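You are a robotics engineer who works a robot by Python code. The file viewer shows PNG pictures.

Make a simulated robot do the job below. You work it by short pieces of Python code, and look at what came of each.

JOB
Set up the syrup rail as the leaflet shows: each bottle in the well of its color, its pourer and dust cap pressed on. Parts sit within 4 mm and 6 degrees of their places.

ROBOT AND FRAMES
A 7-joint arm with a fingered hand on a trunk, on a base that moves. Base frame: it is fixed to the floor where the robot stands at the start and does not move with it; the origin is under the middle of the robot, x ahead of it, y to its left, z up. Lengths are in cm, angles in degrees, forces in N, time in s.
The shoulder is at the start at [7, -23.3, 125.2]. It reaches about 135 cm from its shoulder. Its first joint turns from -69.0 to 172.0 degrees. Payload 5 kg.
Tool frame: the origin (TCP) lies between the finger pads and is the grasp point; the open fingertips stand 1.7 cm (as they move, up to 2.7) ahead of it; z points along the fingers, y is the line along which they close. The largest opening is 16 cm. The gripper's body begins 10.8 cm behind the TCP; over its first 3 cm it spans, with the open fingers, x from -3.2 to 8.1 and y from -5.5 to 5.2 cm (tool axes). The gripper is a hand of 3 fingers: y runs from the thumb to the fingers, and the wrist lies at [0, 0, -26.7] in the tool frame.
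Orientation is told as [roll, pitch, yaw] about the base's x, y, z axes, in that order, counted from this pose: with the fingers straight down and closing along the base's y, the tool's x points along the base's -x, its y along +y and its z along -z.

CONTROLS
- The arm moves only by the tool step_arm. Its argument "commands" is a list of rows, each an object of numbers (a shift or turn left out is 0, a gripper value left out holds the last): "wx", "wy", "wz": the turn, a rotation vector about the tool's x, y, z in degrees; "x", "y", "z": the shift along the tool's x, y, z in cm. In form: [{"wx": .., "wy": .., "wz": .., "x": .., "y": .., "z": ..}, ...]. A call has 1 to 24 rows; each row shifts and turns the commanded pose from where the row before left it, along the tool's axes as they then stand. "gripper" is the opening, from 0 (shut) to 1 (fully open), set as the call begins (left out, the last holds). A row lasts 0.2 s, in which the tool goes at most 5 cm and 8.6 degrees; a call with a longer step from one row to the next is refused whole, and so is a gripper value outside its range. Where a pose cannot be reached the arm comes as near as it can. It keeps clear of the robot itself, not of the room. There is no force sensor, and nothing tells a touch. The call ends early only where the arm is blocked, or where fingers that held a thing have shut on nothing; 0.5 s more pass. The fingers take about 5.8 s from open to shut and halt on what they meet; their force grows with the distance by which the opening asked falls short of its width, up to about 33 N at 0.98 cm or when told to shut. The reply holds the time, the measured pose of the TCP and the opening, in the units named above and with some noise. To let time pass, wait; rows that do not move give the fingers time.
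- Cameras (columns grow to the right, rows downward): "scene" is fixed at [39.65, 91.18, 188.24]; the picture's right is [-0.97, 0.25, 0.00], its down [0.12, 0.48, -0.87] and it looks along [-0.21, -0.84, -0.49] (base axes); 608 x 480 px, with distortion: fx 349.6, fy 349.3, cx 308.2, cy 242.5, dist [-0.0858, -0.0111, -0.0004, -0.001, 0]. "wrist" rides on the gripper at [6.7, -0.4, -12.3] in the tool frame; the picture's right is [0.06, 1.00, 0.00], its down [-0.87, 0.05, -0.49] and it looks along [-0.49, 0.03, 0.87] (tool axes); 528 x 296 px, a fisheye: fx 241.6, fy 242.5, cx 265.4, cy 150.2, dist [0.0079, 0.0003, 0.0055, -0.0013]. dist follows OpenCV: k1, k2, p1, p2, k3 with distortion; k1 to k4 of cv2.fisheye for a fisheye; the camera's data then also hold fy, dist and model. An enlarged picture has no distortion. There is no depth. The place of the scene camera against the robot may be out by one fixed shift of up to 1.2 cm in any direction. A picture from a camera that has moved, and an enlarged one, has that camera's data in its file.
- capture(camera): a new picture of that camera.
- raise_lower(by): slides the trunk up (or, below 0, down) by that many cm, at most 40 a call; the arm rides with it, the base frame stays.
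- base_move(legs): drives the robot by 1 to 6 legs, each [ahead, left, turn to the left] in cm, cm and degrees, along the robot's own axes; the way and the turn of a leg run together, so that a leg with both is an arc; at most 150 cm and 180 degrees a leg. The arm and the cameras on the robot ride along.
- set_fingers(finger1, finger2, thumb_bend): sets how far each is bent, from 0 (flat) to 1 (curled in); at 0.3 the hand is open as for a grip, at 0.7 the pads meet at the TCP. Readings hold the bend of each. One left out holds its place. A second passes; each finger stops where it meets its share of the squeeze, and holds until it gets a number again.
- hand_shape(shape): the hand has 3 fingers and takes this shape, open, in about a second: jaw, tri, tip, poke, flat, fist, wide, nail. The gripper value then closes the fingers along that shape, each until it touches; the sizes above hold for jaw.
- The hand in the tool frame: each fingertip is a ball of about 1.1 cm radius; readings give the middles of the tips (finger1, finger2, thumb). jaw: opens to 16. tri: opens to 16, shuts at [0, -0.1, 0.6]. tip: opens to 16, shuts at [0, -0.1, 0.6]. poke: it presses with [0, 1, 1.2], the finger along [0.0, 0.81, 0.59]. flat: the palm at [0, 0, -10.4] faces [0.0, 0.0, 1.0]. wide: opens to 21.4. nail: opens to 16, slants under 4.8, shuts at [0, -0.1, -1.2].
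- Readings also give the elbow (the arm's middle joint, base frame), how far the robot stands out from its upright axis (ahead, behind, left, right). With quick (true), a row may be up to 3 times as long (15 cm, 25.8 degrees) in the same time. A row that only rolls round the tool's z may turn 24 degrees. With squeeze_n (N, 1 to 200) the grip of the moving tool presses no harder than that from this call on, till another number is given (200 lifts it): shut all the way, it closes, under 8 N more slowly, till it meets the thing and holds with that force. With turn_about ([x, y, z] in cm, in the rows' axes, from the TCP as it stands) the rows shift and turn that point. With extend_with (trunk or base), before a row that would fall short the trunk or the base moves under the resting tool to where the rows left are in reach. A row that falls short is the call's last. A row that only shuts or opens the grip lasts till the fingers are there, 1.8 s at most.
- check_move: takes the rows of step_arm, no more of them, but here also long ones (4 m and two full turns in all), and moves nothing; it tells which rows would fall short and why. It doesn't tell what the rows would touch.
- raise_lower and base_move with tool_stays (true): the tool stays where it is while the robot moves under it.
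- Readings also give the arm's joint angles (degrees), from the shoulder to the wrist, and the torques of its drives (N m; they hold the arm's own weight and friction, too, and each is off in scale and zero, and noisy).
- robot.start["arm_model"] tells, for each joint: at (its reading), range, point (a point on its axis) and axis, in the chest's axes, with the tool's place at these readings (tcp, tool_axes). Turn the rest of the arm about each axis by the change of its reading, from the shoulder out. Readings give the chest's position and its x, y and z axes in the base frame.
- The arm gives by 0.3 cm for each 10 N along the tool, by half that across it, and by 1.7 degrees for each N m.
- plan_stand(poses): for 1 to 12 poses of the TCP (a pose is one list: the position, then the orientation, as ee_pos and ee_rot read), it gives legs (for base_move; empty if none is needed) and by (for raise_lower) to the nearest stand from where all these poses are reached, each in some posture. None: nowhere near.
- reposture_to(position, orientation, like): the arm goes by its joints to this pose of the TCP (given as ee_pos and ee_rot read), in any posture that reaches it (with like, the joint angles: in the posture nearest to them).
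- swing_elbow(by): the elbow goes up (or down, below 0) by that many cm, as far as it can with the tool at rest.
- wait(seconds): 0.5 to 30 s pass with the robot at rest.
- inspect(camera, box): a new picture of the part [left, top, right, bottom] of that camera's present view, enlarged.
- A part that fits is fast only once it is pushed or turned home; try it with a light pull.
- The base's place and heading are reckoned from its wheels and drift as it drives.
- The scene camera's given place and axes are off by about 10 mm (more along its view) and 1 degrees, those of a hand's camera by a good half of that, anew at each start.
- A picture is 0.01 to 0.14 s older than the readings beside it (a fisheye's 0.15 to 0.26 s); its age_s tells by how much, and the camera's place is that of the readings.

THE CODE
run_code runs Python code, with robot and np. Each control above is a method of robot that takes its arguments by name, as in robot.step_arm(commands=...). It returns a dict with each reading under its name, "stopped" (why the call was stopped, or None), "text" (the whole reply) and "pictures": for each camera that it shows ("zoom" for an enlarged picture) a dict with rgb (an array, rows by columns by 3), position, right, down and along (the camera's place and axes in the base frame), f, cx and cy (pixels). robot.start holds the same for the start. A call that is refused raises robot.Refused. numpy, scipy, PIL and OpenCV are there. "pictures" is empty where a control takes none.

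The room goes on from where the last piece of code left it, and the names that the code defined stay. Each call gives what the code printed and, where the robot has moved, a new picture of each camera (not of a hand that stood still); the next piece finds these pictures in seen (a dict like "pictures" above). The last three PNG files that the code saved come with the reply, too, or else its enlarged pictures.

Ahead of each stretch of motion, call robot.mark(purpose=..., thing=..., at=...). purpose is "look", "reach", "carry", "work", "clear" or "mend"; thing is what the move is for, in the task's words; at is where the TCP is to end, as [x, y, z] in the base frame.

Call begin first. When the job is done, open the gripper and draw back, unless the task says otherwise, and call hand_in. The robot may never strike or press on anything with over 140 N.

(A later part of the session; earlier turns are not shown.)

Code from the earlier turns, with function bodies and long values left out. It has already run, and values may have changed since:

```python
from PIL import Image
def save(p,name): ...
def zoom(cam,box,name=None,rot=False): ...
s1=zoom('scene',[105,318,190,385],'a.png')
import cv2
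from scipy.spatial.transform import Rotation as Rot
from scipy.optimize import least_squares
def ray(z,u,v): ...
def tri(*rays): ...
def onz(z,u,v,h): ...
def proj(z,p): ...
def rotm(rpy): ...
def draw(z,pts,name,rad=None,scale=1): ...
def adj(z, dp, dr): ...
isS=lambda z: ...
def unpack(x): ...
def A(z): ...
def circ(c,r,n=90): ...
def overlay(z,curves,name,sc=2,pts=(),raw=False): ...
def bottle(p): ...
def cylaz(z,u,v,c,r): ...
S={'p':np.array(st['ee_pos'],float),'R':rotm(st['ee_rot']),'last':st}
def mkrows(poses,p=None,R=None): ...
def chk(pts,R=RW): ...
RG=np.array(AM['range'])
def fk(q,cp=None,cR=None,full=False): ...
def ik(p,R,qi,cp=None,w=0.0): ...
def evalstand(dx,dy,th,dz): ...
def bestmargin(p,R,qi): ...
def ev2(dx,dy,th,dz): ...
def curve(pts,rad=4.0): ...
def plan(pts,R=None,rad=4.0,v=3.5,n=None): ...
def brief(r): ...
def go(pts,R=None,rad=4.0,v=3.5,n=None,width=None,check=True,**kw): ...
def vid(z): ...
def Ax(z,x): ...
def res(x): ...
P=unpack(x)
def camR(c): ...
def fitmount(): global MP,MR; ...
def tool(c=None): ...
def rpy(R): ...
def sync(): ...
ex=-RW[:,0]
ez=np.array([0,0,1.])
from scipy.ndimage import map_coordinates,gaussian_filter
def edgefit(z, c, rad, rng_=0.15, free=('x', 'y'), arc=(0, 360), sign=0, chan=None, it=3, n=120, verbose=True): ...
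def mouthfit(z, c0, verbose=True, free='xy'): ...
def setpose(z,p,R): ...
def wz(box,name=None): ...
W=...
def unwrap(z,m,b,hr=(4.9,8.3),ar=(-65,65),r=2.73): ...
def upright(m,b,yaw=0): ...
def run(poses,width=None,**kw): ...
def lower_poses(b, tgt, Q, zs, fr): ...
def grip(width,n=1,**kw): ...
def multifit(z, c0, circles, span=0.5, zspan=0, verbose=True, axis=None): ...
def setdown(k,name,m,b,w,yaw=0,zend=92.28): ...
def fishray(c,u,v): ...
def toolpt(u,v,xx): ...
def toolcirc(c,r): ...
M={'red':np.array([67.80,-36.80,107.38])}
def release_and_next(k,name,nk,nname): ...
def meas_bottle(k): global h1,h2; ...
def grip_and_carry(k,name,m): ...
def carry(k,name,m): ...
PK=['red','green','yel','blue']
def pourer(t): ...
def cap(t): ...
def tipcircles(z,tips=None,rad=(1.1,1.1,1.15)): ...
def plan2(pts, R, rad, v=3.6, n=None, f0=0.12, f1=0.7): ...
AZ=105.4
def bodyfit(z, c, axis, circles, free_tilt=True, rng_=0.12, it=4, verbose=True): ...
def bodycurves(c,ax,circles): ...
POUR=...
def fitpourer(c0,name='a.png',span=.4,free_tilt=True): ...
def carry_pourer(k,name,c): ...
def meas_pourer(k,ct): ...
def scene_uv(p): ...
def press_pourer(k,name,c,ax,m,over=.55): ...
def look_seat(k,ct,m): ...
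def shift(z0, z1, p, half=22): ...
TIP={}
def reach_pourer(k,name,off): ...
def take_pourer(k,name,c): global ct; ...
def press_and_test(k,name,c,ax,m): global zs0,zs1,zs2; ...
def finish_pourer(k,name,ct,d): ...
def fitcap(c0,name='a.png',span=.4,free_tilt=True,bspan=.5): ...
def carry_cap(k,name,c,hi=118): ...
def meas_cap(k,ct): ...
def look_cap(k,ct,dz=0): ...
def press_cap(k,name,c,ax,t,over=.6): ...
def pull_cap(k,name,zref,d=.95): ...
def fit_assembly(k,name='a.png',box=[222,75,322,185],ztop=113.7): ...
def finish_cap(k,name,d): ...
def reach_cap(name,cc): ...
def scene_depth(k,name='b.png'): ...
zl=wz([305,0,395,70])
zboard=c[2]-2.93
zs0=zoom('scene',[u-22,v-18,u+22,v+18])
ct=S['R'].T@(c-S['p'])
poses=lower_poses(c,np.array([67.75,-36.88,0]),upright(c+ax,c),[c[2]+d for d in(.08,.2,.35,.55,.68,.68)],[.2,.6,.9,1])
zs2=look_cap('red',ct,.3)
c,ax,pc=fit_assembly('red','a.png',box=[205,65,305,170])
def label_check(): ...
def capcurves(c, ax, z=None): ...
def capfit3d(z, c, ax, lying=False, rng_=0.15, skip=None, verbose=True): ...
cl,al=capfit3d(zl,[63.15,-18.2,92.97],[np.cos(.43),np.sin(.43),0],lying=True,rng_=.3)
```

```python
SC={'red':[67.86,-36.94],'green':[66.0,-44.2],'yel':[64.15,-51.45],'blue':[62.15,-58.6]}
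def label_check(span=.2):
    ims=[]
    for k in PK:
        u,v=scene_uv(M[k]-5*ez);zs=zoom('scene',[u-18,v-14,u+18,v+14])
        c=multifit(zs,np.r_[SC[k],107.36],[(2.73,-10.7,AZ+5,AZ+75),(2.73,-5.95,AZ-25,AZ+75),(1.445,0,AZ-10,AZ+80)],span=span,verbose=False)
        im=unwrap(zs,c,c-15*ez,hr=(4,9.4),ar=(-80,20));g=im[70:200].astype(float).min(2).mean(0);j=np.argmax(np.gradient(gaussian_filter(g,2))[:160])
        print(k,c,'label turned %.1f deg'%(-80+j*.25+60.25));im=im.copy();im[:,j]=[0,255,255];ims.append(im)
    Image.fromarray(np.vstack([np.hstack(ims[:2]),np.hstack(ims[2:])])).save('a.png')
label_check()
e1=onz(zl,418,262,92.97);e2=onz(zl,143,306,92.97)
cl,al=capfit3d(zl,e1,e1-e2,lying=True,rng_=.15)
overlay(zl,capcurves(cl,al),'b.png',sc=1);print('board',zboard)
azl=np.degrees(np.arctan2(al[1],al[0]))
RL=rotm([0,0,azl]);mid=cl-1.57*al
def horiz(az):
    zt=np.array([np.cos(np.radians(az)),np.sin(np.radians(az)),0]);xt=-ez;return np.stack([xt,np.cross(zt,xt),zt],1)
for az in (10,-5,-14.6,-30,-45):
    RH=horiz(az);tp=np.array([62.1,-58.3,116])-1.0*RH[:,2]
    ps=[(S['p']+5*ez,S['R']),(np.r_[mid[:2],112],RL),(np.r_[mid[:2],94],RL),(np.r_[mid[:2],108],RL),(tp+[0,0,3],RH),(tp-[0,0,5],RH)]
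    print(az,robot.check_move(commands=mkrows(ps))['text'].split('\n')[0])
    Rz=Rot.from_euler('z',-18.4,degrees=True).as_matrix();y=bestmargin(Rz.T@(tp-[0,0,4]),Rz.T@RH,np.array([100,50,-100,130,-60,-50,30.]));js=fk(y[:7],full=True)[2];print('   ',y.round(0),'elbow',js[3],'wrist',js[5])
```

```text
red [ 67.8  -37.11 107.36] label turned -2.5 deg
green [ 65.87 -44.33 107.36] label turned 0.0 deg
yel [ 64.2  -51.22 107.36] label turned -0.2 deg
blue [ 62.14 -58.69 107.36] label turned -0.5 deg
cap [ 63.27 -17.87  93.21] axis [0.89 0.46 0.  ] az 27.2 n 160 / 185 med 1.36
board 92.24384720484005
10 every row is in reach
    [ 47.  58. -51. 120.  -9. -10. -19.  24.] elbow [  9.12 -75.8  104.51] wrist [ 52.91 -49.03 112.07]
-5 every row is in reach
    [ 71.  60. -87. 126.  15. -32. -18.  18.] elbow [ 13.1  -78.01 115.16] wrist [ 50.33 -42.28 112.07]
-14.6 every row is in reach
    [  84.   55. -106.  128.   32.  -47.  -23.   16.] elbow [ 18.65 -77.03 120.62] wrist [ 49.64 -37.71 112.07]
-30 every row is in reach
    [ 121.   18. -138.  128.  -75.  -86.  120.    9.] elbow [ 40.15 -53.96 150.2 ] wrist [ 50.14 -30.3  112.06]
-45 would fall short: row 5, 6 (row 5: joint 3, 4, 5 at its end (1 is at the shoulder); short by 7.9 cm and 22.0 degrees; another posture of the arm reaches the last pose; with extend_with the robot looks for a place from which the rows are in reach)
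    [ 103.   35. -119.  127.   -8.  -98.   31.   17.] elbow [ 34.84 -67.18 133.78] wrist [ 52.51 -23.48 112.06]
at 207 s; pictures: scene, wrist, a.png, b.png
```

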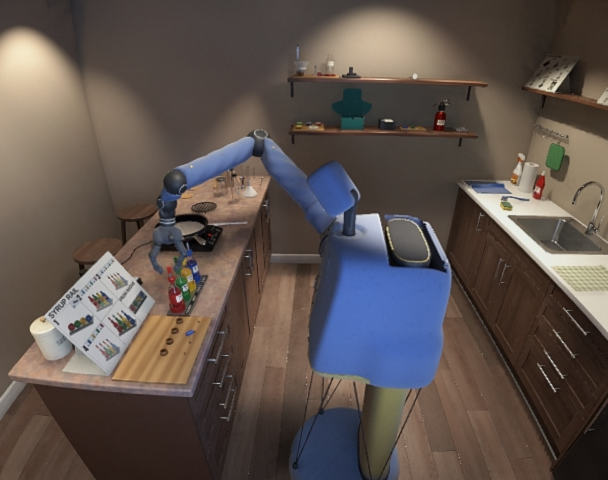

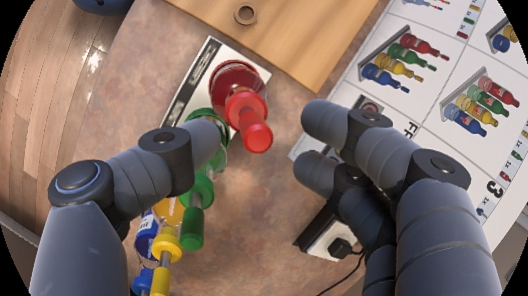

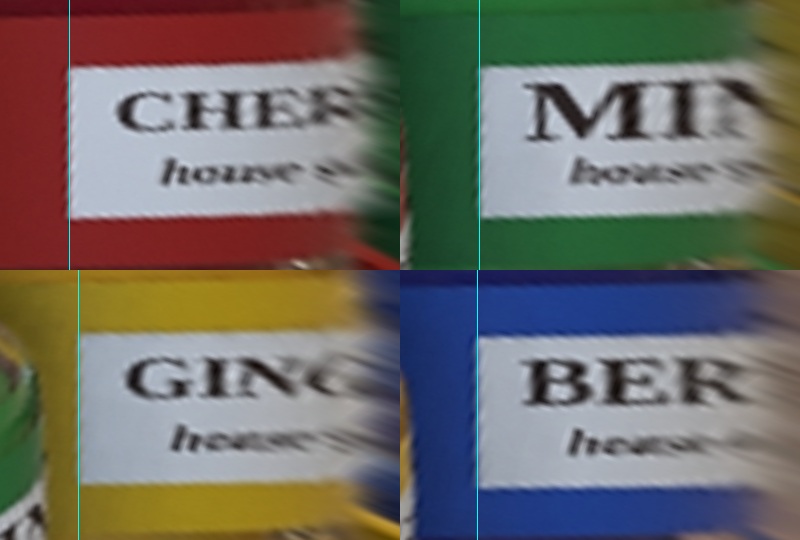

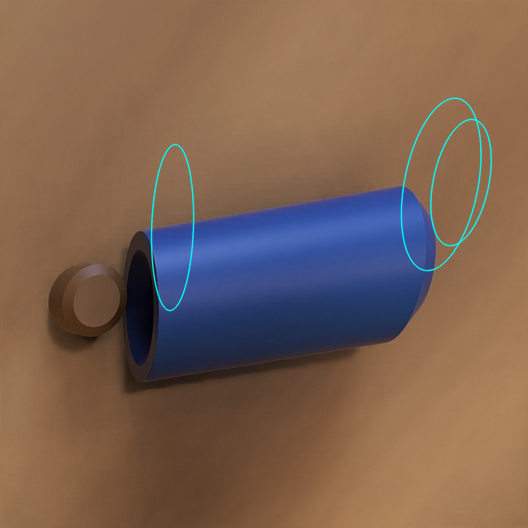

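```python
e1=onz(A(zl),418,262,92.97);e2=onz(A(zl),143,306,92.97)
cl,al=capfit3d(zl,e1,e1-e2,lying=True,rng_=.15)
overlay(zl,capcurves(cl,al),'b.png',sc=1)
azl=np.degrees(np.arctan2(al[1],al[0]));RL=rotm([0,0,azl]);mid=cl-1.57*al;print(mid)
cp0=np.array(S['last']['chest position'])
for az in (10,-5,-14.6,-25,-35):
    RH=horiz(az);tp=np.array([62.1,-58.3,112])-1.0*RH[:,2]
    for qi in ([100,50,-100,130,-60,-50,30.],[125,30,-130,128,-70,-60,100.]):
        y=bestmargin(tp,RH,np.array(qi));js=fk(y[:7],full=True)[2];print(az,y.round(0),'elbow',js[3],'wrist',js[5])
from scipy.spatial.transform import Slerp
# follow the carry with a least-change model of the arm
for az in (-14.6,-25):
    RH=horiz(az);q,e=ik(np.r_[mid[:2],106],RL,np.array([123,20,-115,115,-64,25,50.]))
    sl=Slerp([0,1],Rot.from_matrix([RL,RH]));p0=np.r_[mid[:2],106];p1=np.array([61.1,-58,117])
    for u_ in np.linspace(0,1,11):
        p=p0+(p1-p0)*u_;R=sl(u_).as_matrix();qp=q.copy()
        def f(q):
            a,Q=fk(q);return np.r_[a-p,np.degrees(cv2.Rodrigues(R.T@Q)[0].ravel()),.02*(q-qp)]
        q=least_squares(f,np.clip(qp,RG[:,0]+2.1,RG[:,1]-2.1),bounds=(RG[:,0]+2,RG[:,1]-2)).x;print(az,round(u_,1),q.round(0),fk(q,full=True)[2][3].round(0),np.linalg.norm(f(q)[:6]).round(1))
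```

```text
cap [ 63.38 -18.58  92.84] axis [0.88 0.47 0.  ] az 27.9 n 172 / 185 med 0.37
[ 61.99 -19.32  92.84]
10 [ 66.  88. -85. 128.  17. -10. -13.  16.] elbow [-12.95 -79.23 122.99] wrist [ 34.85 -63.11 112.01]
10 [  70.  -11. -270.  122.  203.  -37.  -24. -123.] elbow [ 51.32 -33.88 105.71] wrist [ 34.85 -63.11 112.01]
-5 [ 71.  84. -93. 134.  26. -33. -20.  10.] elbow [ -9.63 -79.81 121.79] wrist [ 34.53 -55.89 112.01]
-5 [ 120.   12. -213.  132.  122.  -45.  -12.  -66.] elbow [ 41.54 -52.26 149.83] wrist [ 34.77 -55.71 112.14]
-14.6 [  35.  -11.   23.  135. -244. -108.  130. -160.] elbow [ 35.23 -26.09  81.79] wrist [ 35.32 -51.32 112.  ]
-14.6 [ 127.   32. -163.  136. -100. -106.  156.  -16.] elbow [ 28.83 -64.47 151.41] wrist [ 35.32 -51.33 111.99]
-25 [ 125.   43. -147.  138.  -84.  -95.  123.    0.] elbow [ 22.93 -70.63 146.83] wrist [ 37.02 -46.6  112.  ]
-25 [ 125.   43. -147.  138.  -84.  -95.  123.    0.] elbow [ 22.93 -70.63 146.83] wrist [ 37.02 -46.6  112.  ]
-35 [  95.   62. -103.  138.  -62.  -95.   70.    6.] elbow [ 12.56 -79.05 126.6 ] wrist [ 39.43 -42.43 112.  ]
-35 [  95.   62. -103.  138.  -62.  -95.   70.    6.] elbow [ 12.57 -79.04 126.68] wrist [ 39.44 -42.43 112.  ]
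-14.6 0.0 [ 124.   20. -112.  114.  -68.   25.   47.] [ 38. -54. 154.] 0.0
-14.6 0.1 [ 125.   26. -112.  120.  -66.   16.   50.] [ 34. -59. 154.] 0.0
-14.6 0.2 [ 126.   33. -112.  126.  -65.    6.   53.] [ 29. -63. 153.] 0.0
-14.6 0.3 [ 127.   39. -113.  131.  -64.   -3.   55.] [ 25. -67. 152.] 0.0
-14.6 0.4 [ 127.   46. -114.  135.  -62.  -13.   55.] [ 20. -71. 149.] 0.0
-14.6 0.5 [ 127.   52. -114.  138.  -60.  -24.   54.] [ 15. -74. 146.] 0.0
-14.6 0.6 [ 125.   59. -115.  140.  -55.  -34.   50.] [ 10. -77. 142.] 0.0
-14.6 0.7 [ 122.   67. -115.  141.  -47.  -43.   41.] [  5. -79. 137.] 0.0
-14.6 0.8 [ 116.   74. -115.  141.  -29.  -50.   24.] [ -1. -80. 132.] 0.1
-14.6 0.9 [ 109.   80. -117.  140.    0.  -53.    0.] [ -5. -80. 128.] 0.1
-14.6 1.0 [ 100.   80. -119.  138.   30.  -50.  -20.] [ -6. -80. 126.] 0.1
-25 0.0 [ 124.   20. -112.  114.  -68.   25.   47.] [ 38. -54. 154.] 0.0
-25 0.1 [ 125.   26. -112.  120.  -67.   15.   52.] [ 34. -58. 154.] 0.0
-25 0.2 [ 127.   31. -112.  126.  -66.    6.   56.] [ 30. -62. 154.] 0.0
-25 0.3 [ 128.   37. -113.  131.  -66.   -4.   59.] [ 26. -66. 153.] 0.0
-25 0.4 [ 129.   42. -114.  135.  -65.  -15.   62.] [ 22. -69. 151.] 0.0
-25 0.5 [ 129.   47. -116.  139.  -65.  -26.   64.] [ 19. -71. 149.] 0.0
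-25 0.6 [ 128.   52. -117.  141.  -64.  -38.   65.] [ 15. -74. 147.] 0.0
-25 0.7 [ 125.   57. -118.  142.  -61.  -49.   62.] [ 12. -76. 143.] 0.5
-25 0.8 [ 120.   64. -117.  142.  -50.  -61.   51.] [  7. -79. 137.] 0.6
-25 0.9 [ 109.   74. -116.  142.   -9.  -69.   12.] [  1. -80. 130.] 0.5
-25 1.0 [  91.   72. -114.  139.   58.  -65.  -44.] [  3. -81. 124.] 0.5
at 207 s; pictures: b.png
```

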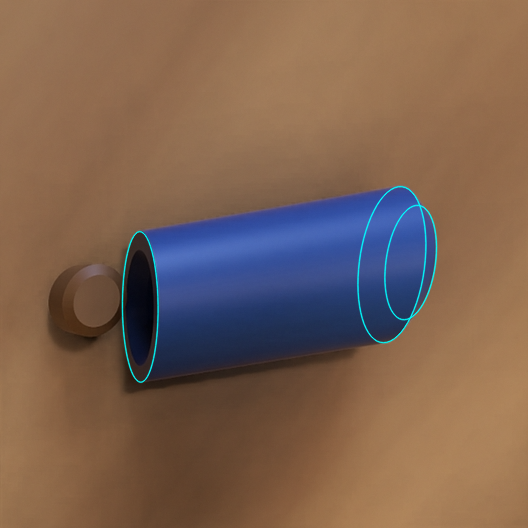

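```python
RL=rotm([0,0,azl])@Rot.from_euler('x',-2,degrees=True).as_matrix()
print('thumb, finger heights',(RL@[0,-1.7,.45])[2],(RL@[0,1.6,.65])[2])
mid=cl-1.52*al;g=np.r_[mid[:2],96.2]
robot.mark(purpose='mend',thing='blue dust cap (pick it up from the board)',at=[g[0],g[1],93.8])
p=S['p'];poses=plan2([[p[0],p[1],117.5],[g[0],g[1],116],g],RL,[2,9],n=22,f0=.06,f1=.9);poses.append(poses[-1])
rows=mkrows(poses);print(max(np.linalg.norm([r_['wx'],r_['wy'],r_['wz']]) for r_ in rows))
c_=robot.check_move(commands=rows);assert 'every row' in c_['text'],c_['text']
```

```text
thumb, finger heights -0.5090550165528448 -0.5937648428384107
9.039181175845238
at 207 s; pictures: scene, wrist
```

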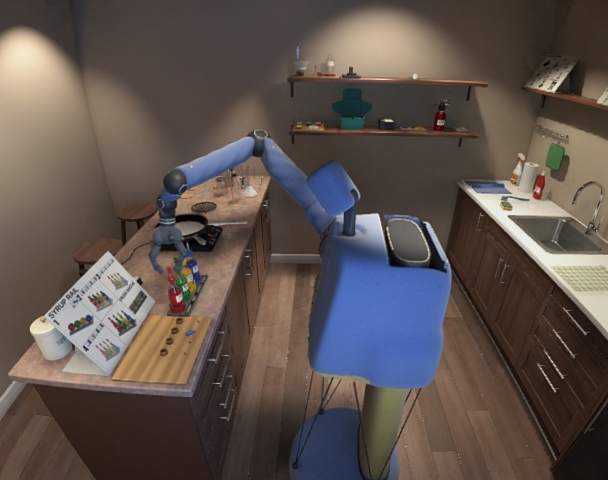

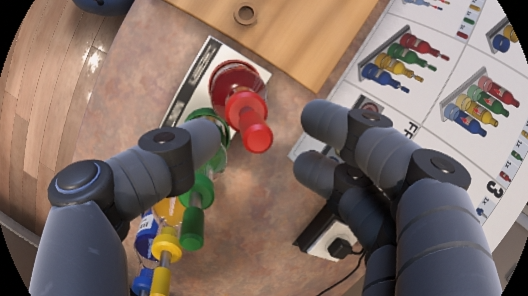

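```python
def plan2(pts,R,rad,v=3.6,n=None,f0=0.12,f1=.7,sm=.1):
    ps=[p for p,_ in plan(pts,R,rad,v,n)];s=np.cumsum(np.linalg.norm(np.diff([S['p']]+ps,axis=0),axis=1));u=np.clip((s/s[-1]-f0)/(f1-f0),0,1);u=u*u*(3-2*u)*sm+(1-sm)*u
    w=Rot.from_matrix(S['R'].T@R).as_rotvec();return [(p,S['R']@Rot.from_rotvec(w*k).as_matrix()) for p,k in zip(ps,u)]
def handballs(w):
    k=(w-1.8)/2.9;B=[]
    for x_ in(1.5,-1.5): B+=[(x_,w/2+1.1,.6,1.1),(x_,3.6+1.5*k,-1.7,1.3),(x_,4.9+1.2*k,-5.4,1.5)]
    B+=[(0,-w/2-1.15,.5,1.2),(0,-3-1.4*k,-2.2,1.4),(0,-5.3-1.2*k,-5.6,1.7),(0,2.5,-12.5,3.8),(0,-2.5,-12.5,3.8),(0,0,-17,4),(0,0,-26.7,5.5),(7,-.3,-12.5,2.8)]
    return np.array(B)
def clearance(poses,w):
    B=handballs(w);out=[]
    for p,R in poses:
        q=p+B[:,:3]@R.T;d=1e9
        for k in PK:
            rr=np.linalg.norm(q[:,:2]-W[k][:2],axis=1)
            for r_,top in((2.75,102.5),(1.45,108.6),(.75,113.7) if k!='blue' else (.5,112.6)):
                d=min(d,(np.hypot(np.maximum(rr-r_,0),np.maximum(q[:,2]-top,0))-B[:,3]).min())
        out.append(round(float(d),1))
    return out
poses=plan2([[p[0],p[1],117.5],[g[0],g[1],116],g],RL,[2,9],n=22,f0=.06,f1=.95);poses.append(poses[-1])
rows=mkrows(poses);mx=max(np.linalg.norm([r_['wx'],r_['wy'],r_['wz']]) for r_ in rows);cl_=clearance(poses,4);print(mx,cl_);assert mx<8.5 and min(cl_)>.7
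run(poses,width=2.7)
z=wz([215,70,315,165]);cl2,al2=capfit3d(z,cl,al,lying=True,rng_=.35);overlay(z,capcurves(cl2,al2),'a.png');print(S['R'].T@(cl2-1.52*al2-S['p']))
```

```text
7.465619287953816 [0.9, 0.9, 0.9, 1.5, 2.2, 2.7, 3.8, 5.4, 7.2, 8.9, 9.8, 10.0, 9.8, 9.7, 9.2, 8.7, 8.5, 7.9, 7.7, 7.7, 7.7, 7.7, 7.7]
t 211.4 stop None pos [61.89, -19.21, 96.39] cmd [ 62.04 -19.29  96.2 ] rot [1.8, 0.0, 27.9] w 2.69 
  tips [[1.53, 2.45, 0.57], [-1.53, 2.38, 0.67], [-0.03, -2.43, 0.53]] bend [0.63, 0.64, 0.63] 
  q [126.0, 14.2, -127.3, 115.8, -49.9, 21.3, 51.4] tq [48.08, 2.36, 12.09, -5.51, 0.57, 0.09, 0.1] chest 125.15
   joints allow a turn about the tool's z of [120.0, -230.0]
cap [ 63.44 -18.68  92.96] axis [0.88 0.47 0.  ] az 27.8 n 173 / 185 med 0.29
[-0.01 -0.23  3.24]
at 211 s; pictures: scene, wrist, a.png
```

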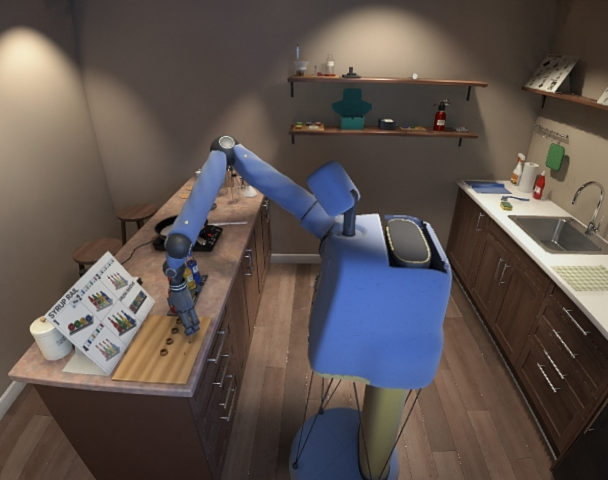

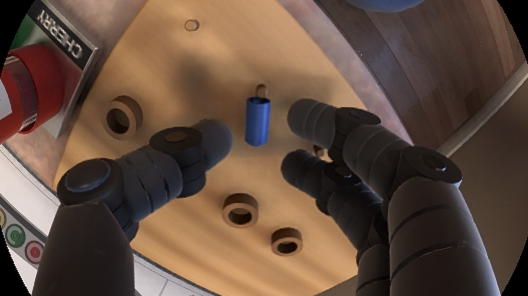

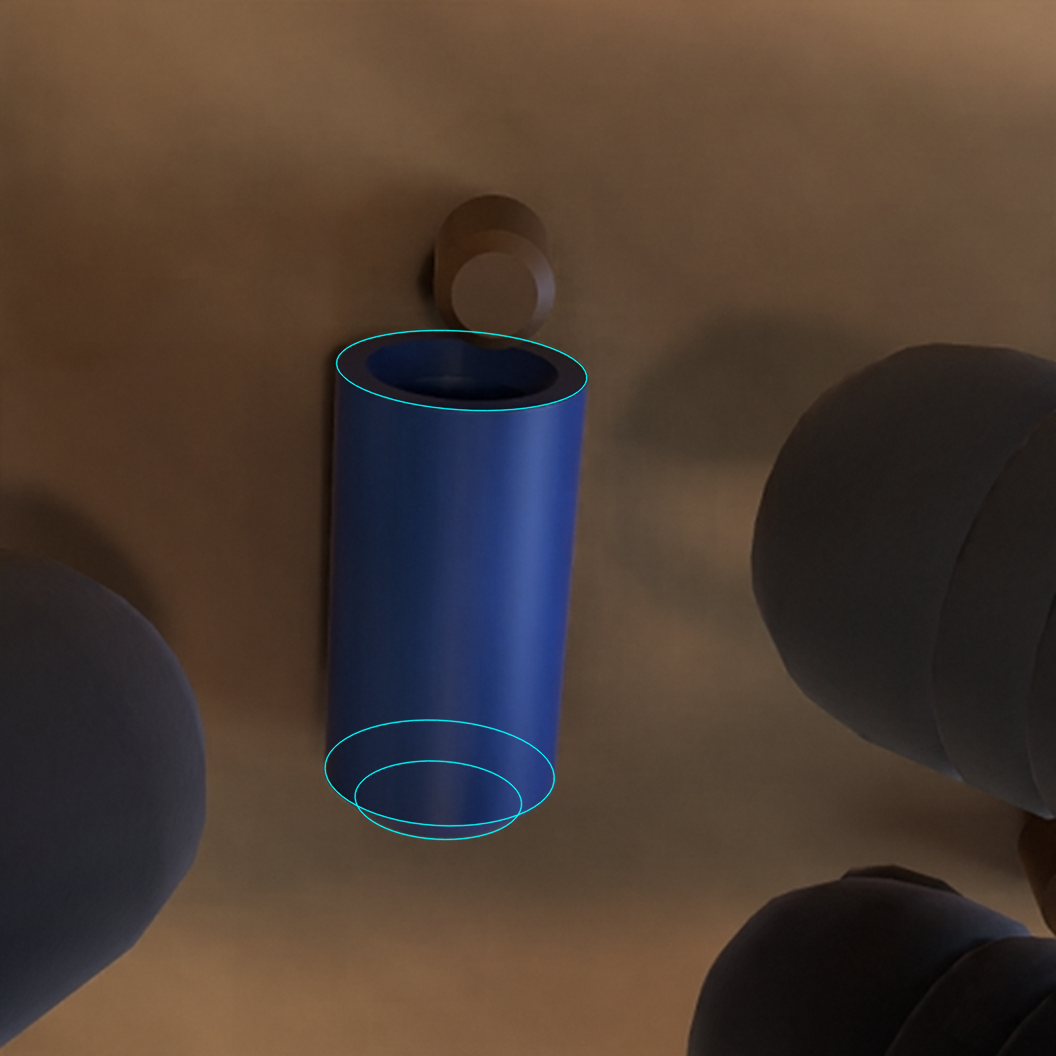

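```python
g=cl2-1.52*al2-RL@np.array([-.02,-.02,.82])
poses=plan([[g[0],g[1],95.2],g],RL,rad=.8,n=5);poses.append(poses[-1])
run(poses)
z=wz([210,85,320,195]);cl3,al3=capfit3d(z,cl2,al2,lying=True,rng_=.25);overlay(z,capcurves(cl3,al3)+tipcircles(z,rad=(1,1,1.05)),'a.png');print(S['R'].T@(cl3-1.52*al3-S['p']))
u,v=scene_uv(g);qs=zoom('scene',[u-16,v-15,u+16,v+11],'b.png')
```

```text
t 212.7 stop None pos [61.91, -19.23, 94.18] cmd [ 62.09 -19.41  93.78] rot [1.7, 0.0, 27.9] w 2.76 
  tips [[1.53, 2.45, 0.57], [-1.53, 2.38, 0.67], [-0.03, -2.43, 0.53]] bend [0.63, 0.64, 0.63] 
  q [124.0, 13.8, -127.8, 115.7, -49.8, 19.1, 51.3] tq [45.65, 1.19, 11.03, -3.85, 0.5, 0.3, 0.08] chest 125.16
   joints allow a turn about the tool's z of [120.0, -230.0]
cap [ 63.45 -18.8   92.74] axis [0.88 0.47 0.  ] az 27.8 n 167 / 185 med 0.26
[ 0.03 -0.14  1.03]
at 213 s; pictures: scene, wrist, a.png, b.png
```

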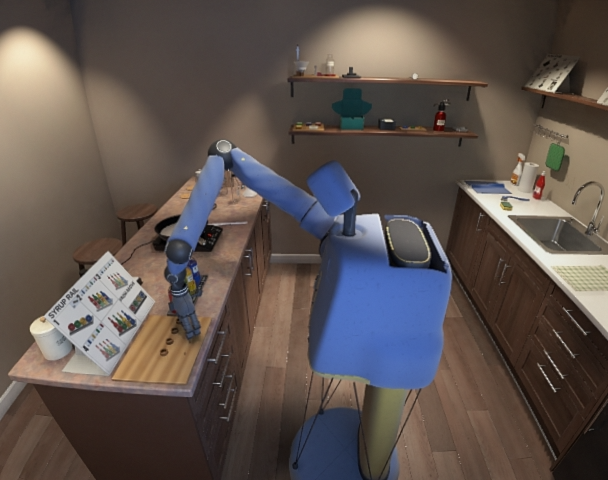

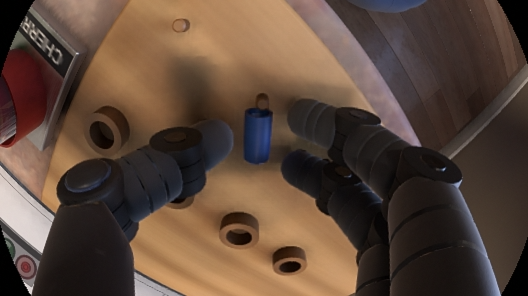

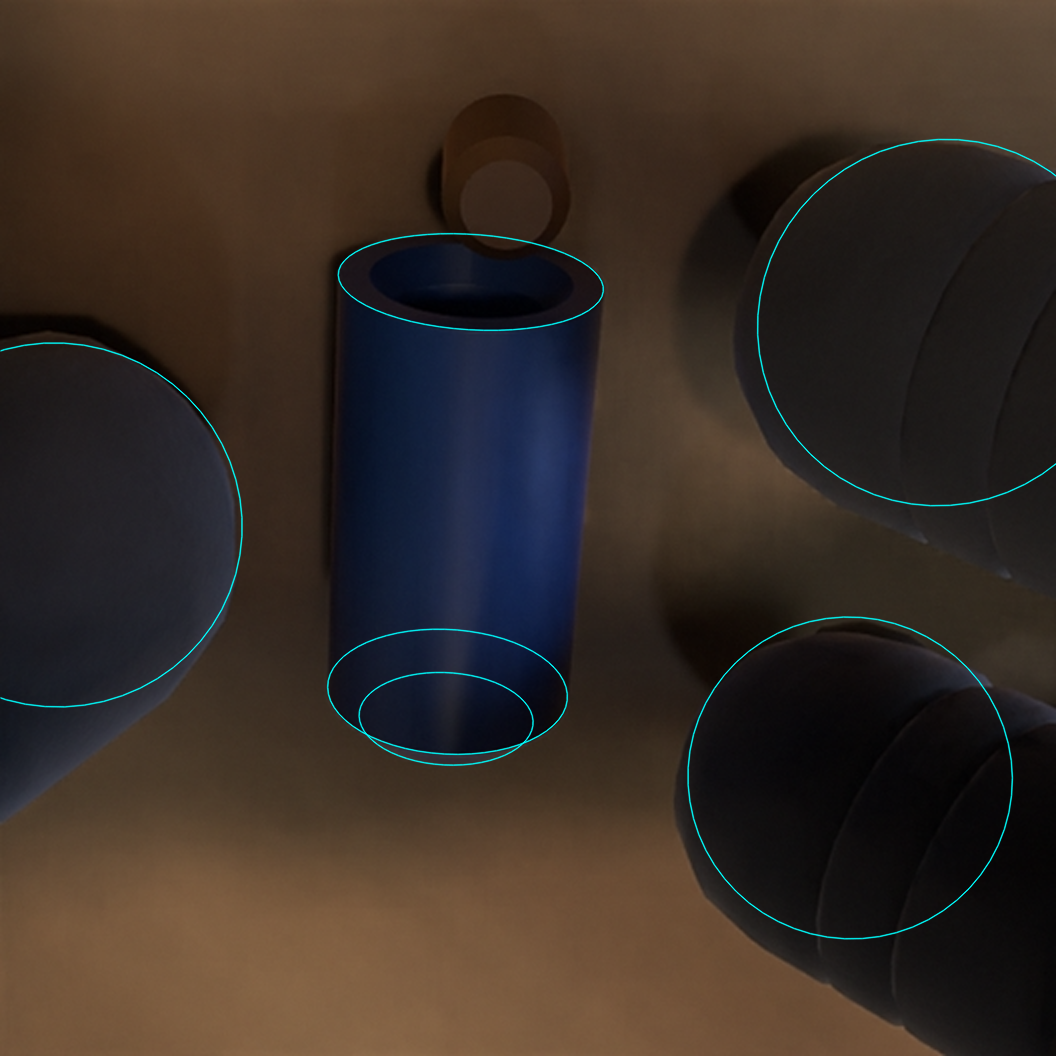

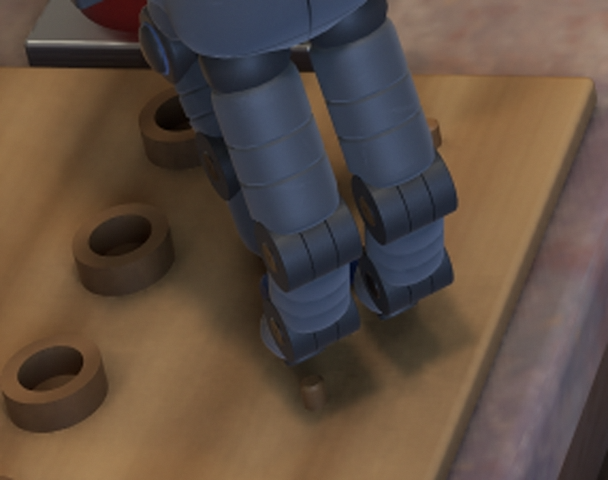

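```python
tp=S['p']+.1*ez-.1*RL[:,1]+.03*RL[:,0]
r=run([(tp,RL)]*6,width=.3,squeeze_n=10)
def fit_held(c0,a0,name='a.png',rng_=.2,lying=False,box=[210,85,320,195]):
    z=wz(box);c,a=capfit3d(z,c0,a0,rng_=rng_,lying=lying);overlay(z,capcurves(c,a),name)
    print('   mid in tool',S['R'].T@(c-1.52*a-S['p']),'axis',S['R'].T@a);return c,a
cl4,al4=fit_held(cl3+.1*ez,al3)
```

```text
t 214.4 stop None pos [61.82, -19.21, 94.08] cmd [ 62.11 -19.51  93.87] rot [1.8, 0.0, 27.9] w 0.93 
  tips [[1.44, 1.39, 0.64], [-1.5, 1.24, 0.62], [-0.03, -1.61, 0.36]] bend [0.69, 0.69, 0.67] 
  q [124.0, 14.0, -127.9, 115.7, -49.8, 19.2, 51.2] tq [47.03, 2.73, 11.84, -4.9, 0.29, 0.28, 0.17] chest 125.14
   joints allow a turn about the tool's z of [120.0, -230.0]
cap [ 63.48 -18.89  92.93] axis [0.89 0.45 0.05] az 26.9 n 143 / 185 med 0.64
   mid in tool [ 0.02 -0.11  1.01] axis [-1.   -0.02 -0.05]
at 214 s; pictures: scene, wrist, a.png
```

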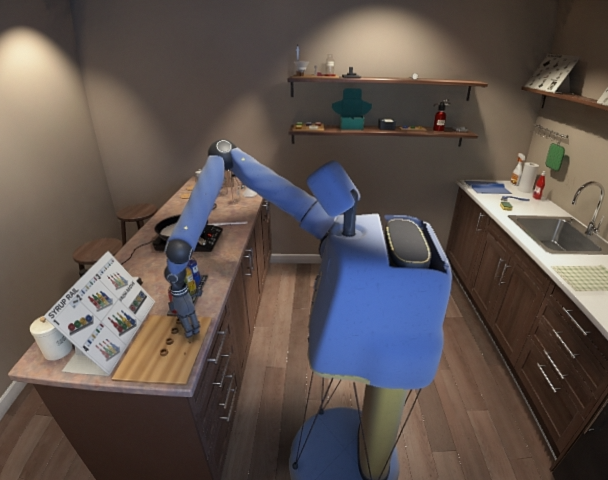

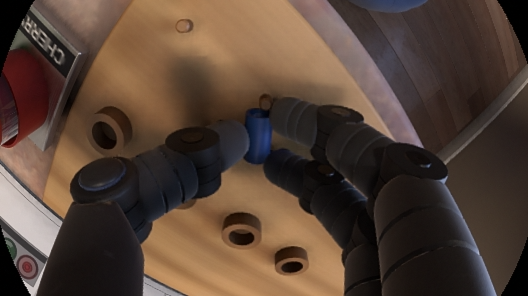

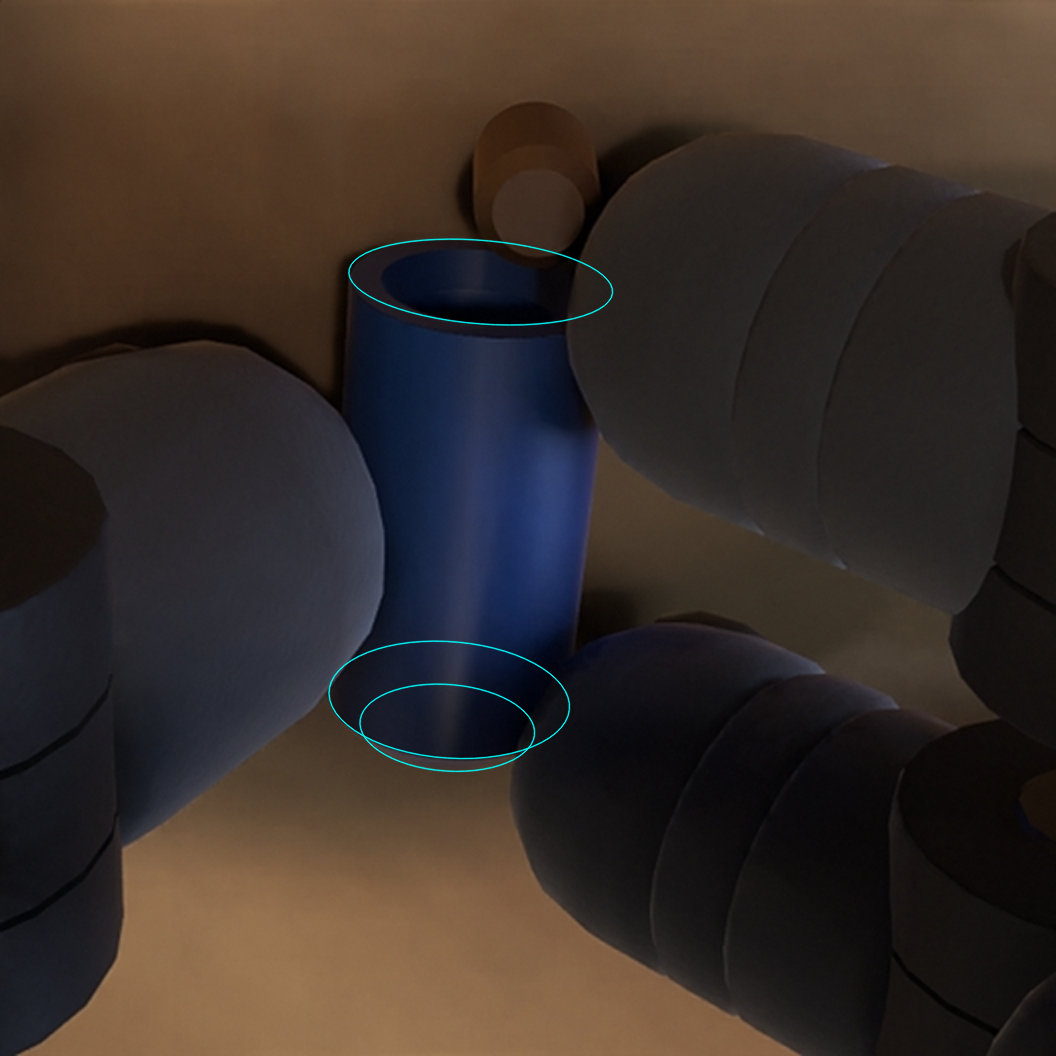

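```python
def occl(z):
    o=A(z)['position'];T=S['last']['fingertips'];cs=[]
    for t in T:
        t=np.array(t);d=np.array([0,np.sign(t[1])*.62,-.78])
        for s_ in(0,.7,1.4): cs.append(S['p']+S['R']@(t+d*s_))
    def skip(X):
        D=X-o;L=np.linalg.norm(D,axis=1);D/=L[:,None];m=np.zeros(len(X),bool)
        for c in cs: m|=np.linalg.norm(np.cross(c-o,D),axis=1)<1.13
        return m
    return skip
def fit_held(name='a.png',rng_=.15,box=[215,90,305,180]):
    global HC,HA
    z=wz(box);c,a=capfit3d(z,S['p']+S['R']@HC,S['R']@HA,rng_=rng_,skip=occl(z));overlay(z,capcurves(c,a),name)
    HC,HA=S['R'].T@(c-S['p']),S['R'].T@a
    print('   mid in tool',HC-1.52*HA,'axis',HA);return c,a
HA=np.array([-1,-.02,0]);HC=np.array([.02,-.11,1.03])+1.52*HA
robot.mark(purpose='carry',thing='blue dust cap',at=[61.1,-58.2,112])
run([(S['p']+d*ez,RL) for d in(.3,1.0,1.8,2.4)])
c,a=fit_held()
```

```text
t 215.7 stop None pos [61.95, -19.47, 96.31] cmd [ 62.11 -19.51  96.27] rot [1.8, -0.1, 27.8] w 0.9 
  tips [[1.44, 1.39, 0.64], [-1.5, 1.24, 0.62], [-0.03, -1.61, 0.36]] bend [0.69, 0.69, 0.67] 
  q [126.0, 14.4, -127.4, 115.9, -49.9, 21.2, 51.2] tq [48.57, 2.19, 12.23, -5.75, 0.3, 0.23, 0.15] chest 125.13
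   joints allow a turn about the tool's z of [120.0, -230.0]
cap [ 63.53 -18.92  95.25] axis [0.9  0.44 0.02] az 26.4 n 99 / 185 med 0.33
   mid in tool [-0.01 -0.14  1.06] axis [-1.   -0.02 -0.02]
at 216 s; pictures: scene, wrist, a.png
```

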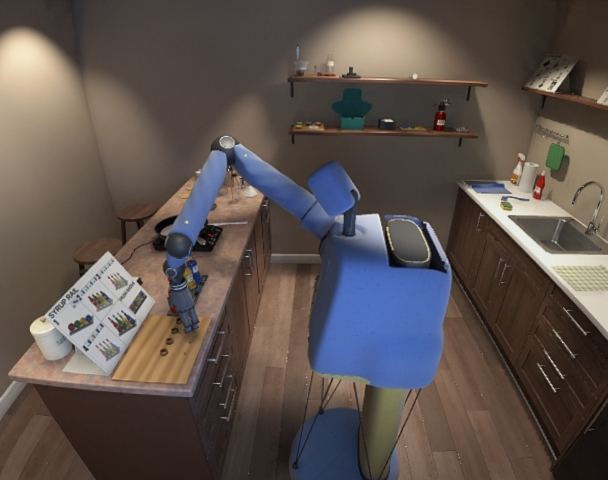

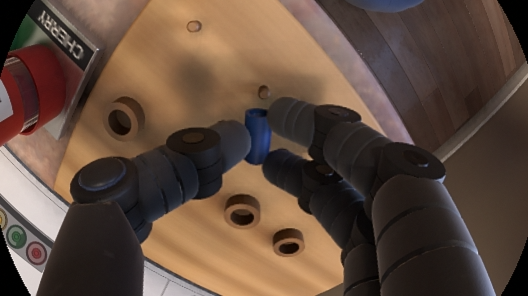

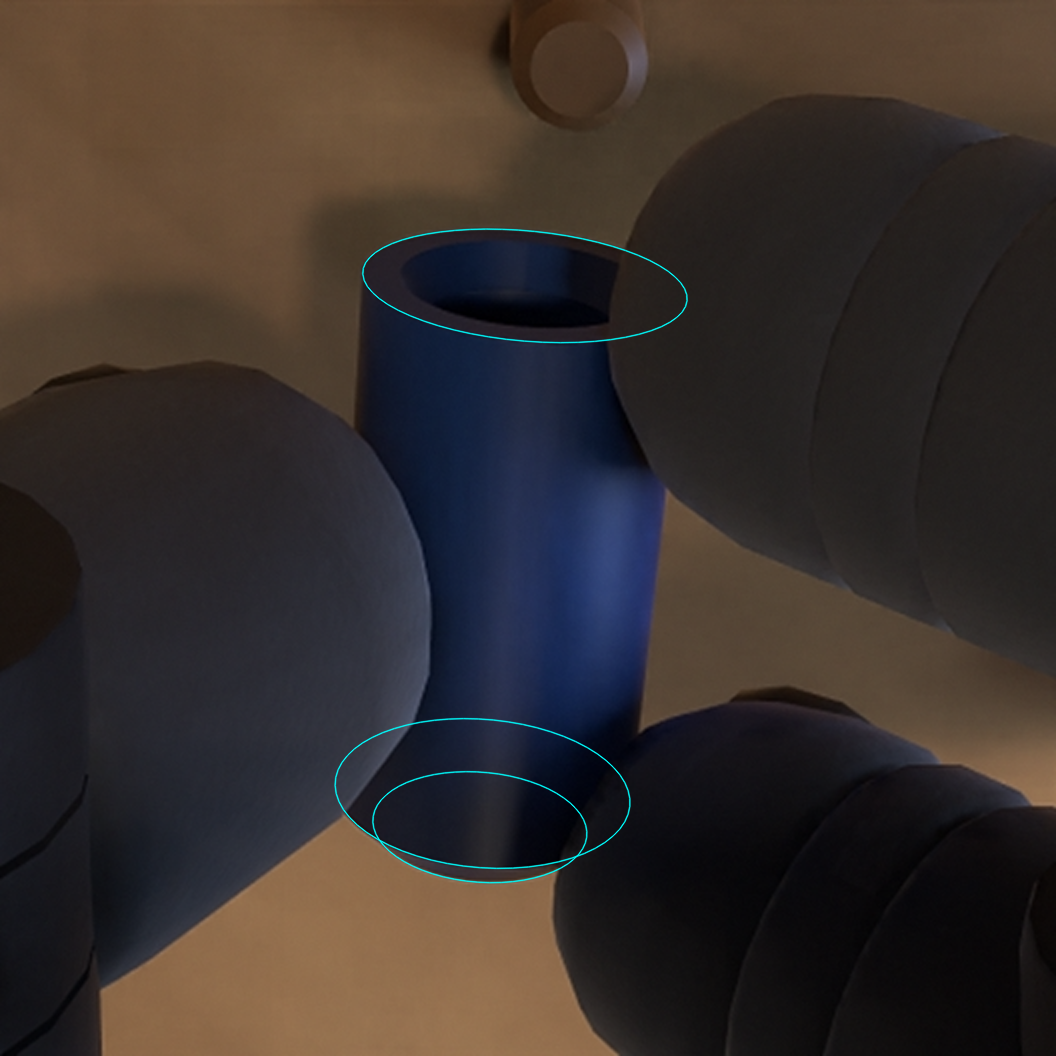

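```python
RH=horiz(-6);RH=upright(RH@HA,np.zeros(3))@RH
opn=HC-2.93*HA
t=TIP['blue']+1.7*ez-RH@opn;print(t,rpy(RH))
p=S['p']
poses=plan2([[p[0],p[1],118.5],[t[0]+1,t[1]+1,120],[t[0],t[1],117.5],t],RH,[12,2.5,1],n=23,f0=.03,f1=.95);poses.append(poses[-1])
rows=mkrows(poses);mx=max(np.linalg.norm([r_['wx'],r_['wy'],r_['wz']]) for r_ in rows);ms=max(np.linalg.norm([r_['x'],r_['y'],r_['z']]) for r_ in rows);cl_=clearance(poses,1);print(mx,ms,cl_)
c_=robot.check_move(commands=rows);print(c_['text'])
print(clearance([(t-4.5*ez,RH)],1),clearance([(t-4*ez,RH)],3.2))
assert mx<8.5 and ms<5 and min(cl_)>.3 and 'every row' in c_['text']
run(poses)
c,a=fit_held('c.png')
z=wz([205,25,325,175]);overlay(z,capcurves(c,a)+bodycurves(TIP['blue']-5.22*ez,ez,POUR),'a.png')
u,v=scene_uv(TIP['blue']);zs=zoom('scene',[u-16,v-13,u+16,v+13]);overlay(zs,capcurves(c,a)+bodycurves(TIP['blue']-5.22*ez,ez,POUR),'b.png')
```

```text
[ 60.99 -58.09 115.7 ] [-46.19 -88.07  40.19]
6.319216772630433 3.511625726932272 [8.6, 8.6, 8.9, 9.6, 10.1, 10.8, 10.9, 11.1, 11.2, 9.1, 7.1, 5.8, 5.7, 5.2, 4.2, 4.3, 3.6, 3.5, 4.3, 3.5, 2.0, 1.1, 0.8, 0.8]
every row is in reach
fingertips at the last pose, as now bent (base frame): [[61.5, -56.7, 114.3], [61.6, -56.7, 117.3], [61.0, -59.6, 115.9]]
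[-0.0] [0.9]
t 220.9 stop None pos [60.88, -58.16, 115.9] cmd [ 60.99 -58.09 115.7 ] rot [-49.9, -88.2, 44.1] w 0.88 
  tips [[1.44, 1.39, 0.64], [-1.5, 1.24, 0.62], [-0.03, -1.61, 0.36]] bend [0.69, 0.69, 0.67] 
  q [111.4, 84.3, -128.6, 136.7, 20.7, -37.5, -14.8] tq [24.0, -12.86, 15.66, 3.6, 3.59, 0.59, 0.12] chest 125.1
   joints allow a turn about the tool's z of [180.0, -150.0]
cap [ 62.03 -58.34 117.21] axis [-0.  0.  1.] az 146.0 n 98 / 185 med 0.18
   mid in tool [-0.01 -0.14  1.06] axis [-1.   -0.02 -0.03]
at 221 s; pictures: scene, wrist, c.png, a.png, b.png
```

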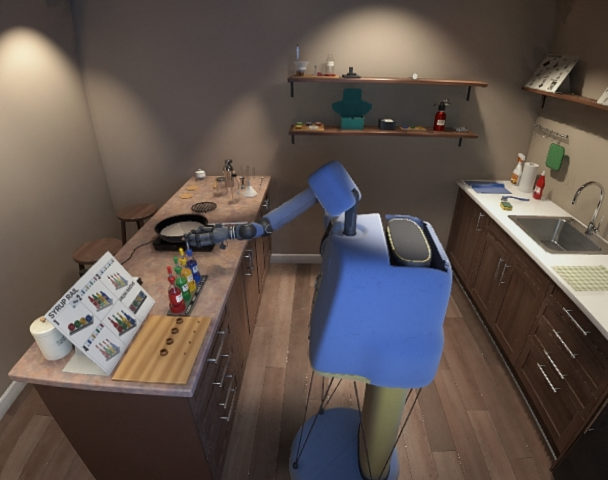

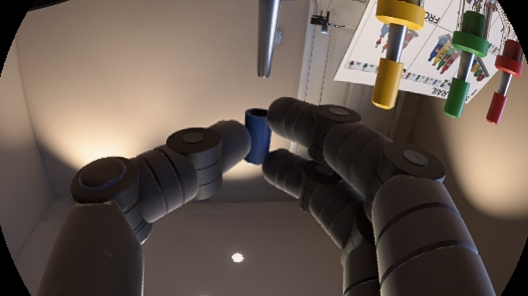

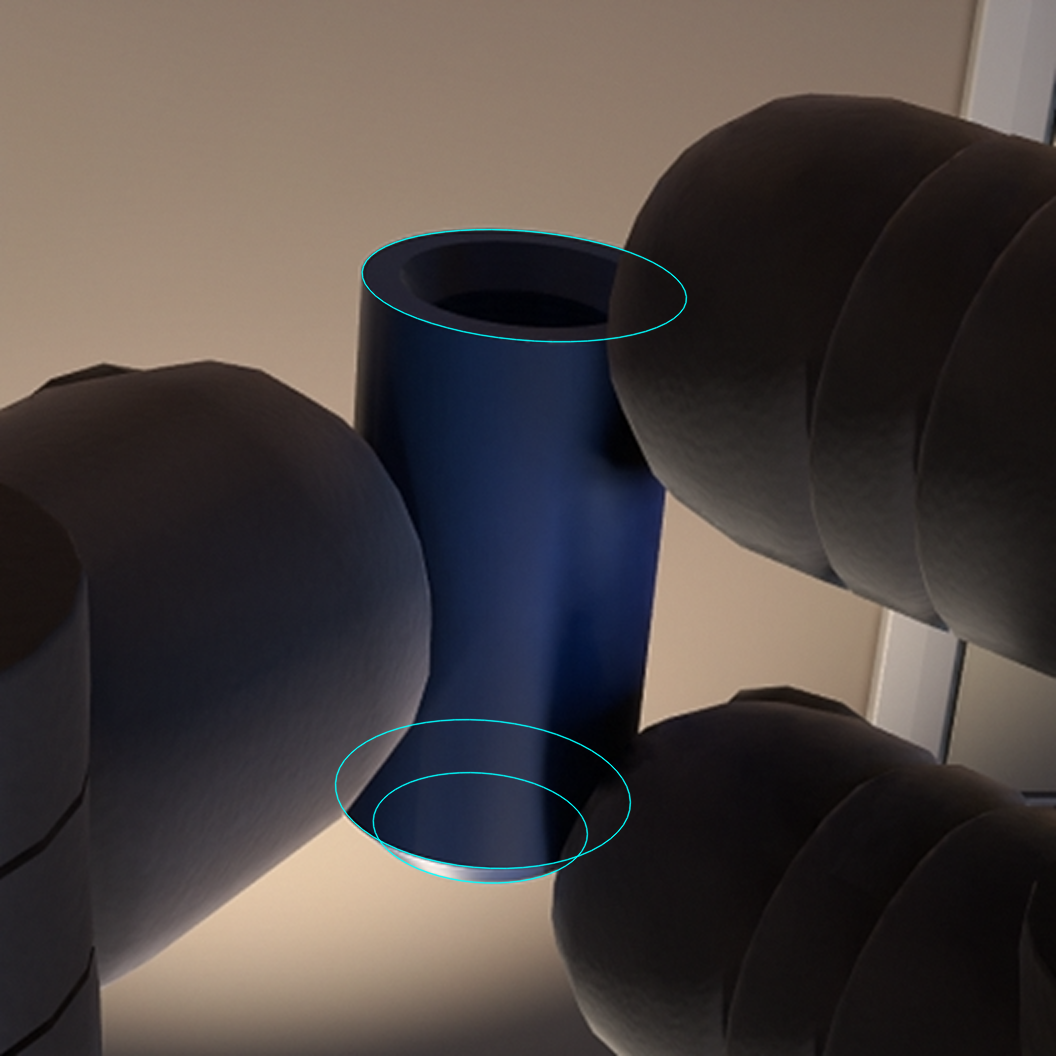

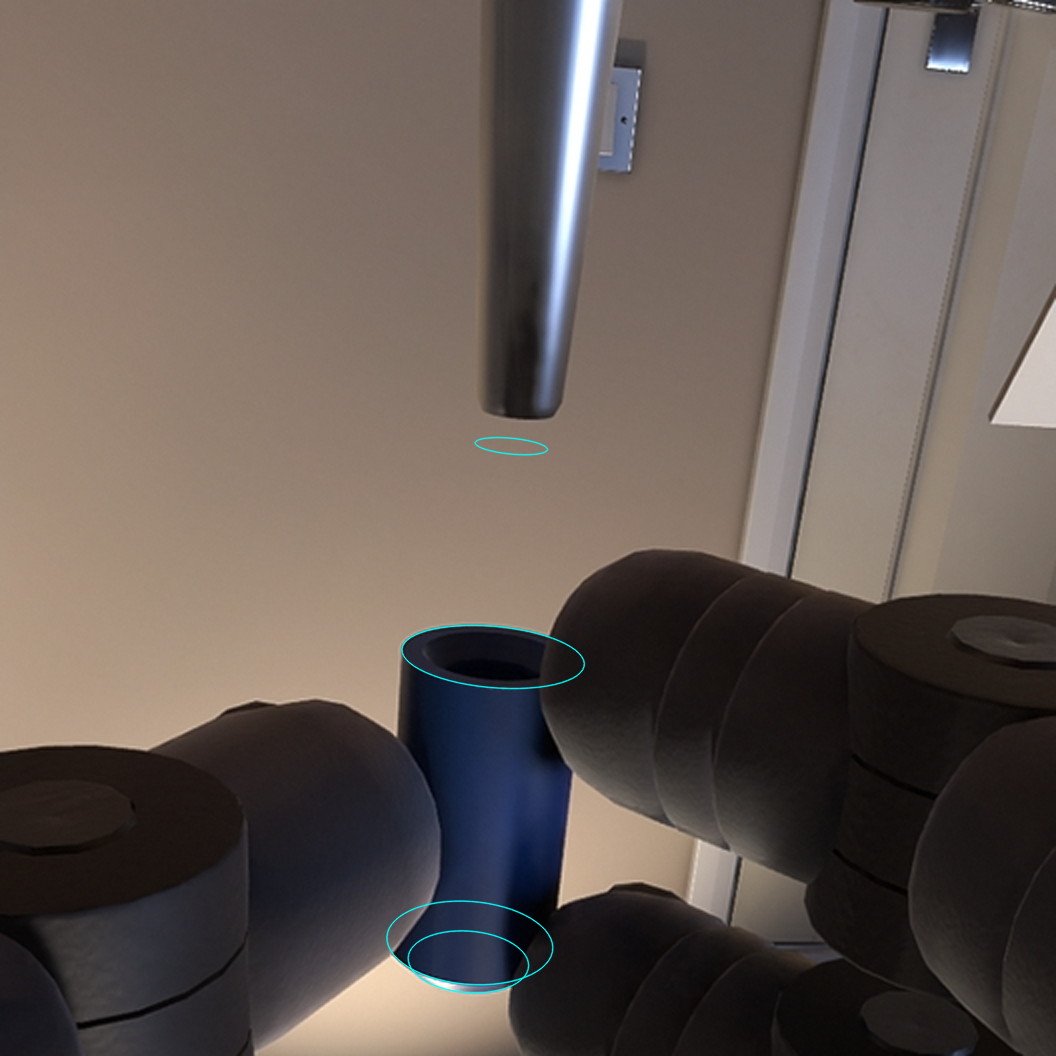

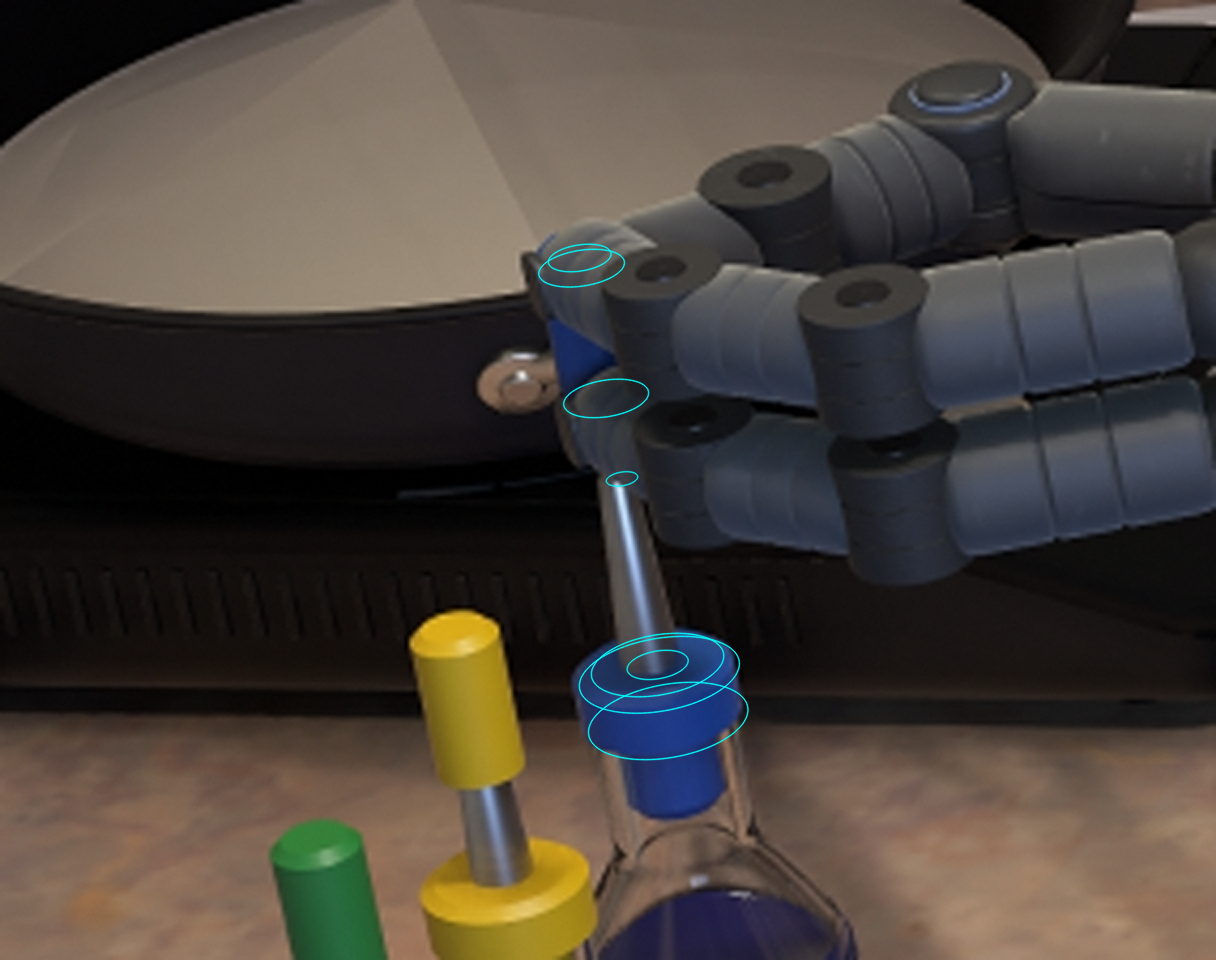

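```python
o,d=ray(A(z),520/2-.25,411/2-.25);tt=o+d*(62.13-o[0])/d[0];print('tip',tt,'opening',c-2.93*a)
zs=zoom('scene',[u-8,v-9,u+8,v+7])
o=A(zs)['position']
def sil(c0,c1,r0,r1):
    e=np.cross(c1-c0,c0-o);e/=np.linalg.norm(e);return [np.array([c0+s*r0*e,c1+s*r1*e]) for s in(1,-1)]
off=np.array([0,0,.33])
overlay(zs,sil(c+off,c-2.93*a+off,.752,.752)+sil(tt+off,tt-4*ez+off,.33,.55)+[circ(tt+off-5.22*ez,1.445)],'b.png')
z2=wz([235,0,305,90]);o=A(z2)['position'];overlay(z2,sil(tt,tt-4*ez,.33,.55)+[circ(tt,.279)],'a.png')
```

```text
tip [ 62.13 -58.31 112.33] opening [ 62.03 -58.35 114.28]
at 221 s; pictures: b.png, a.png
```

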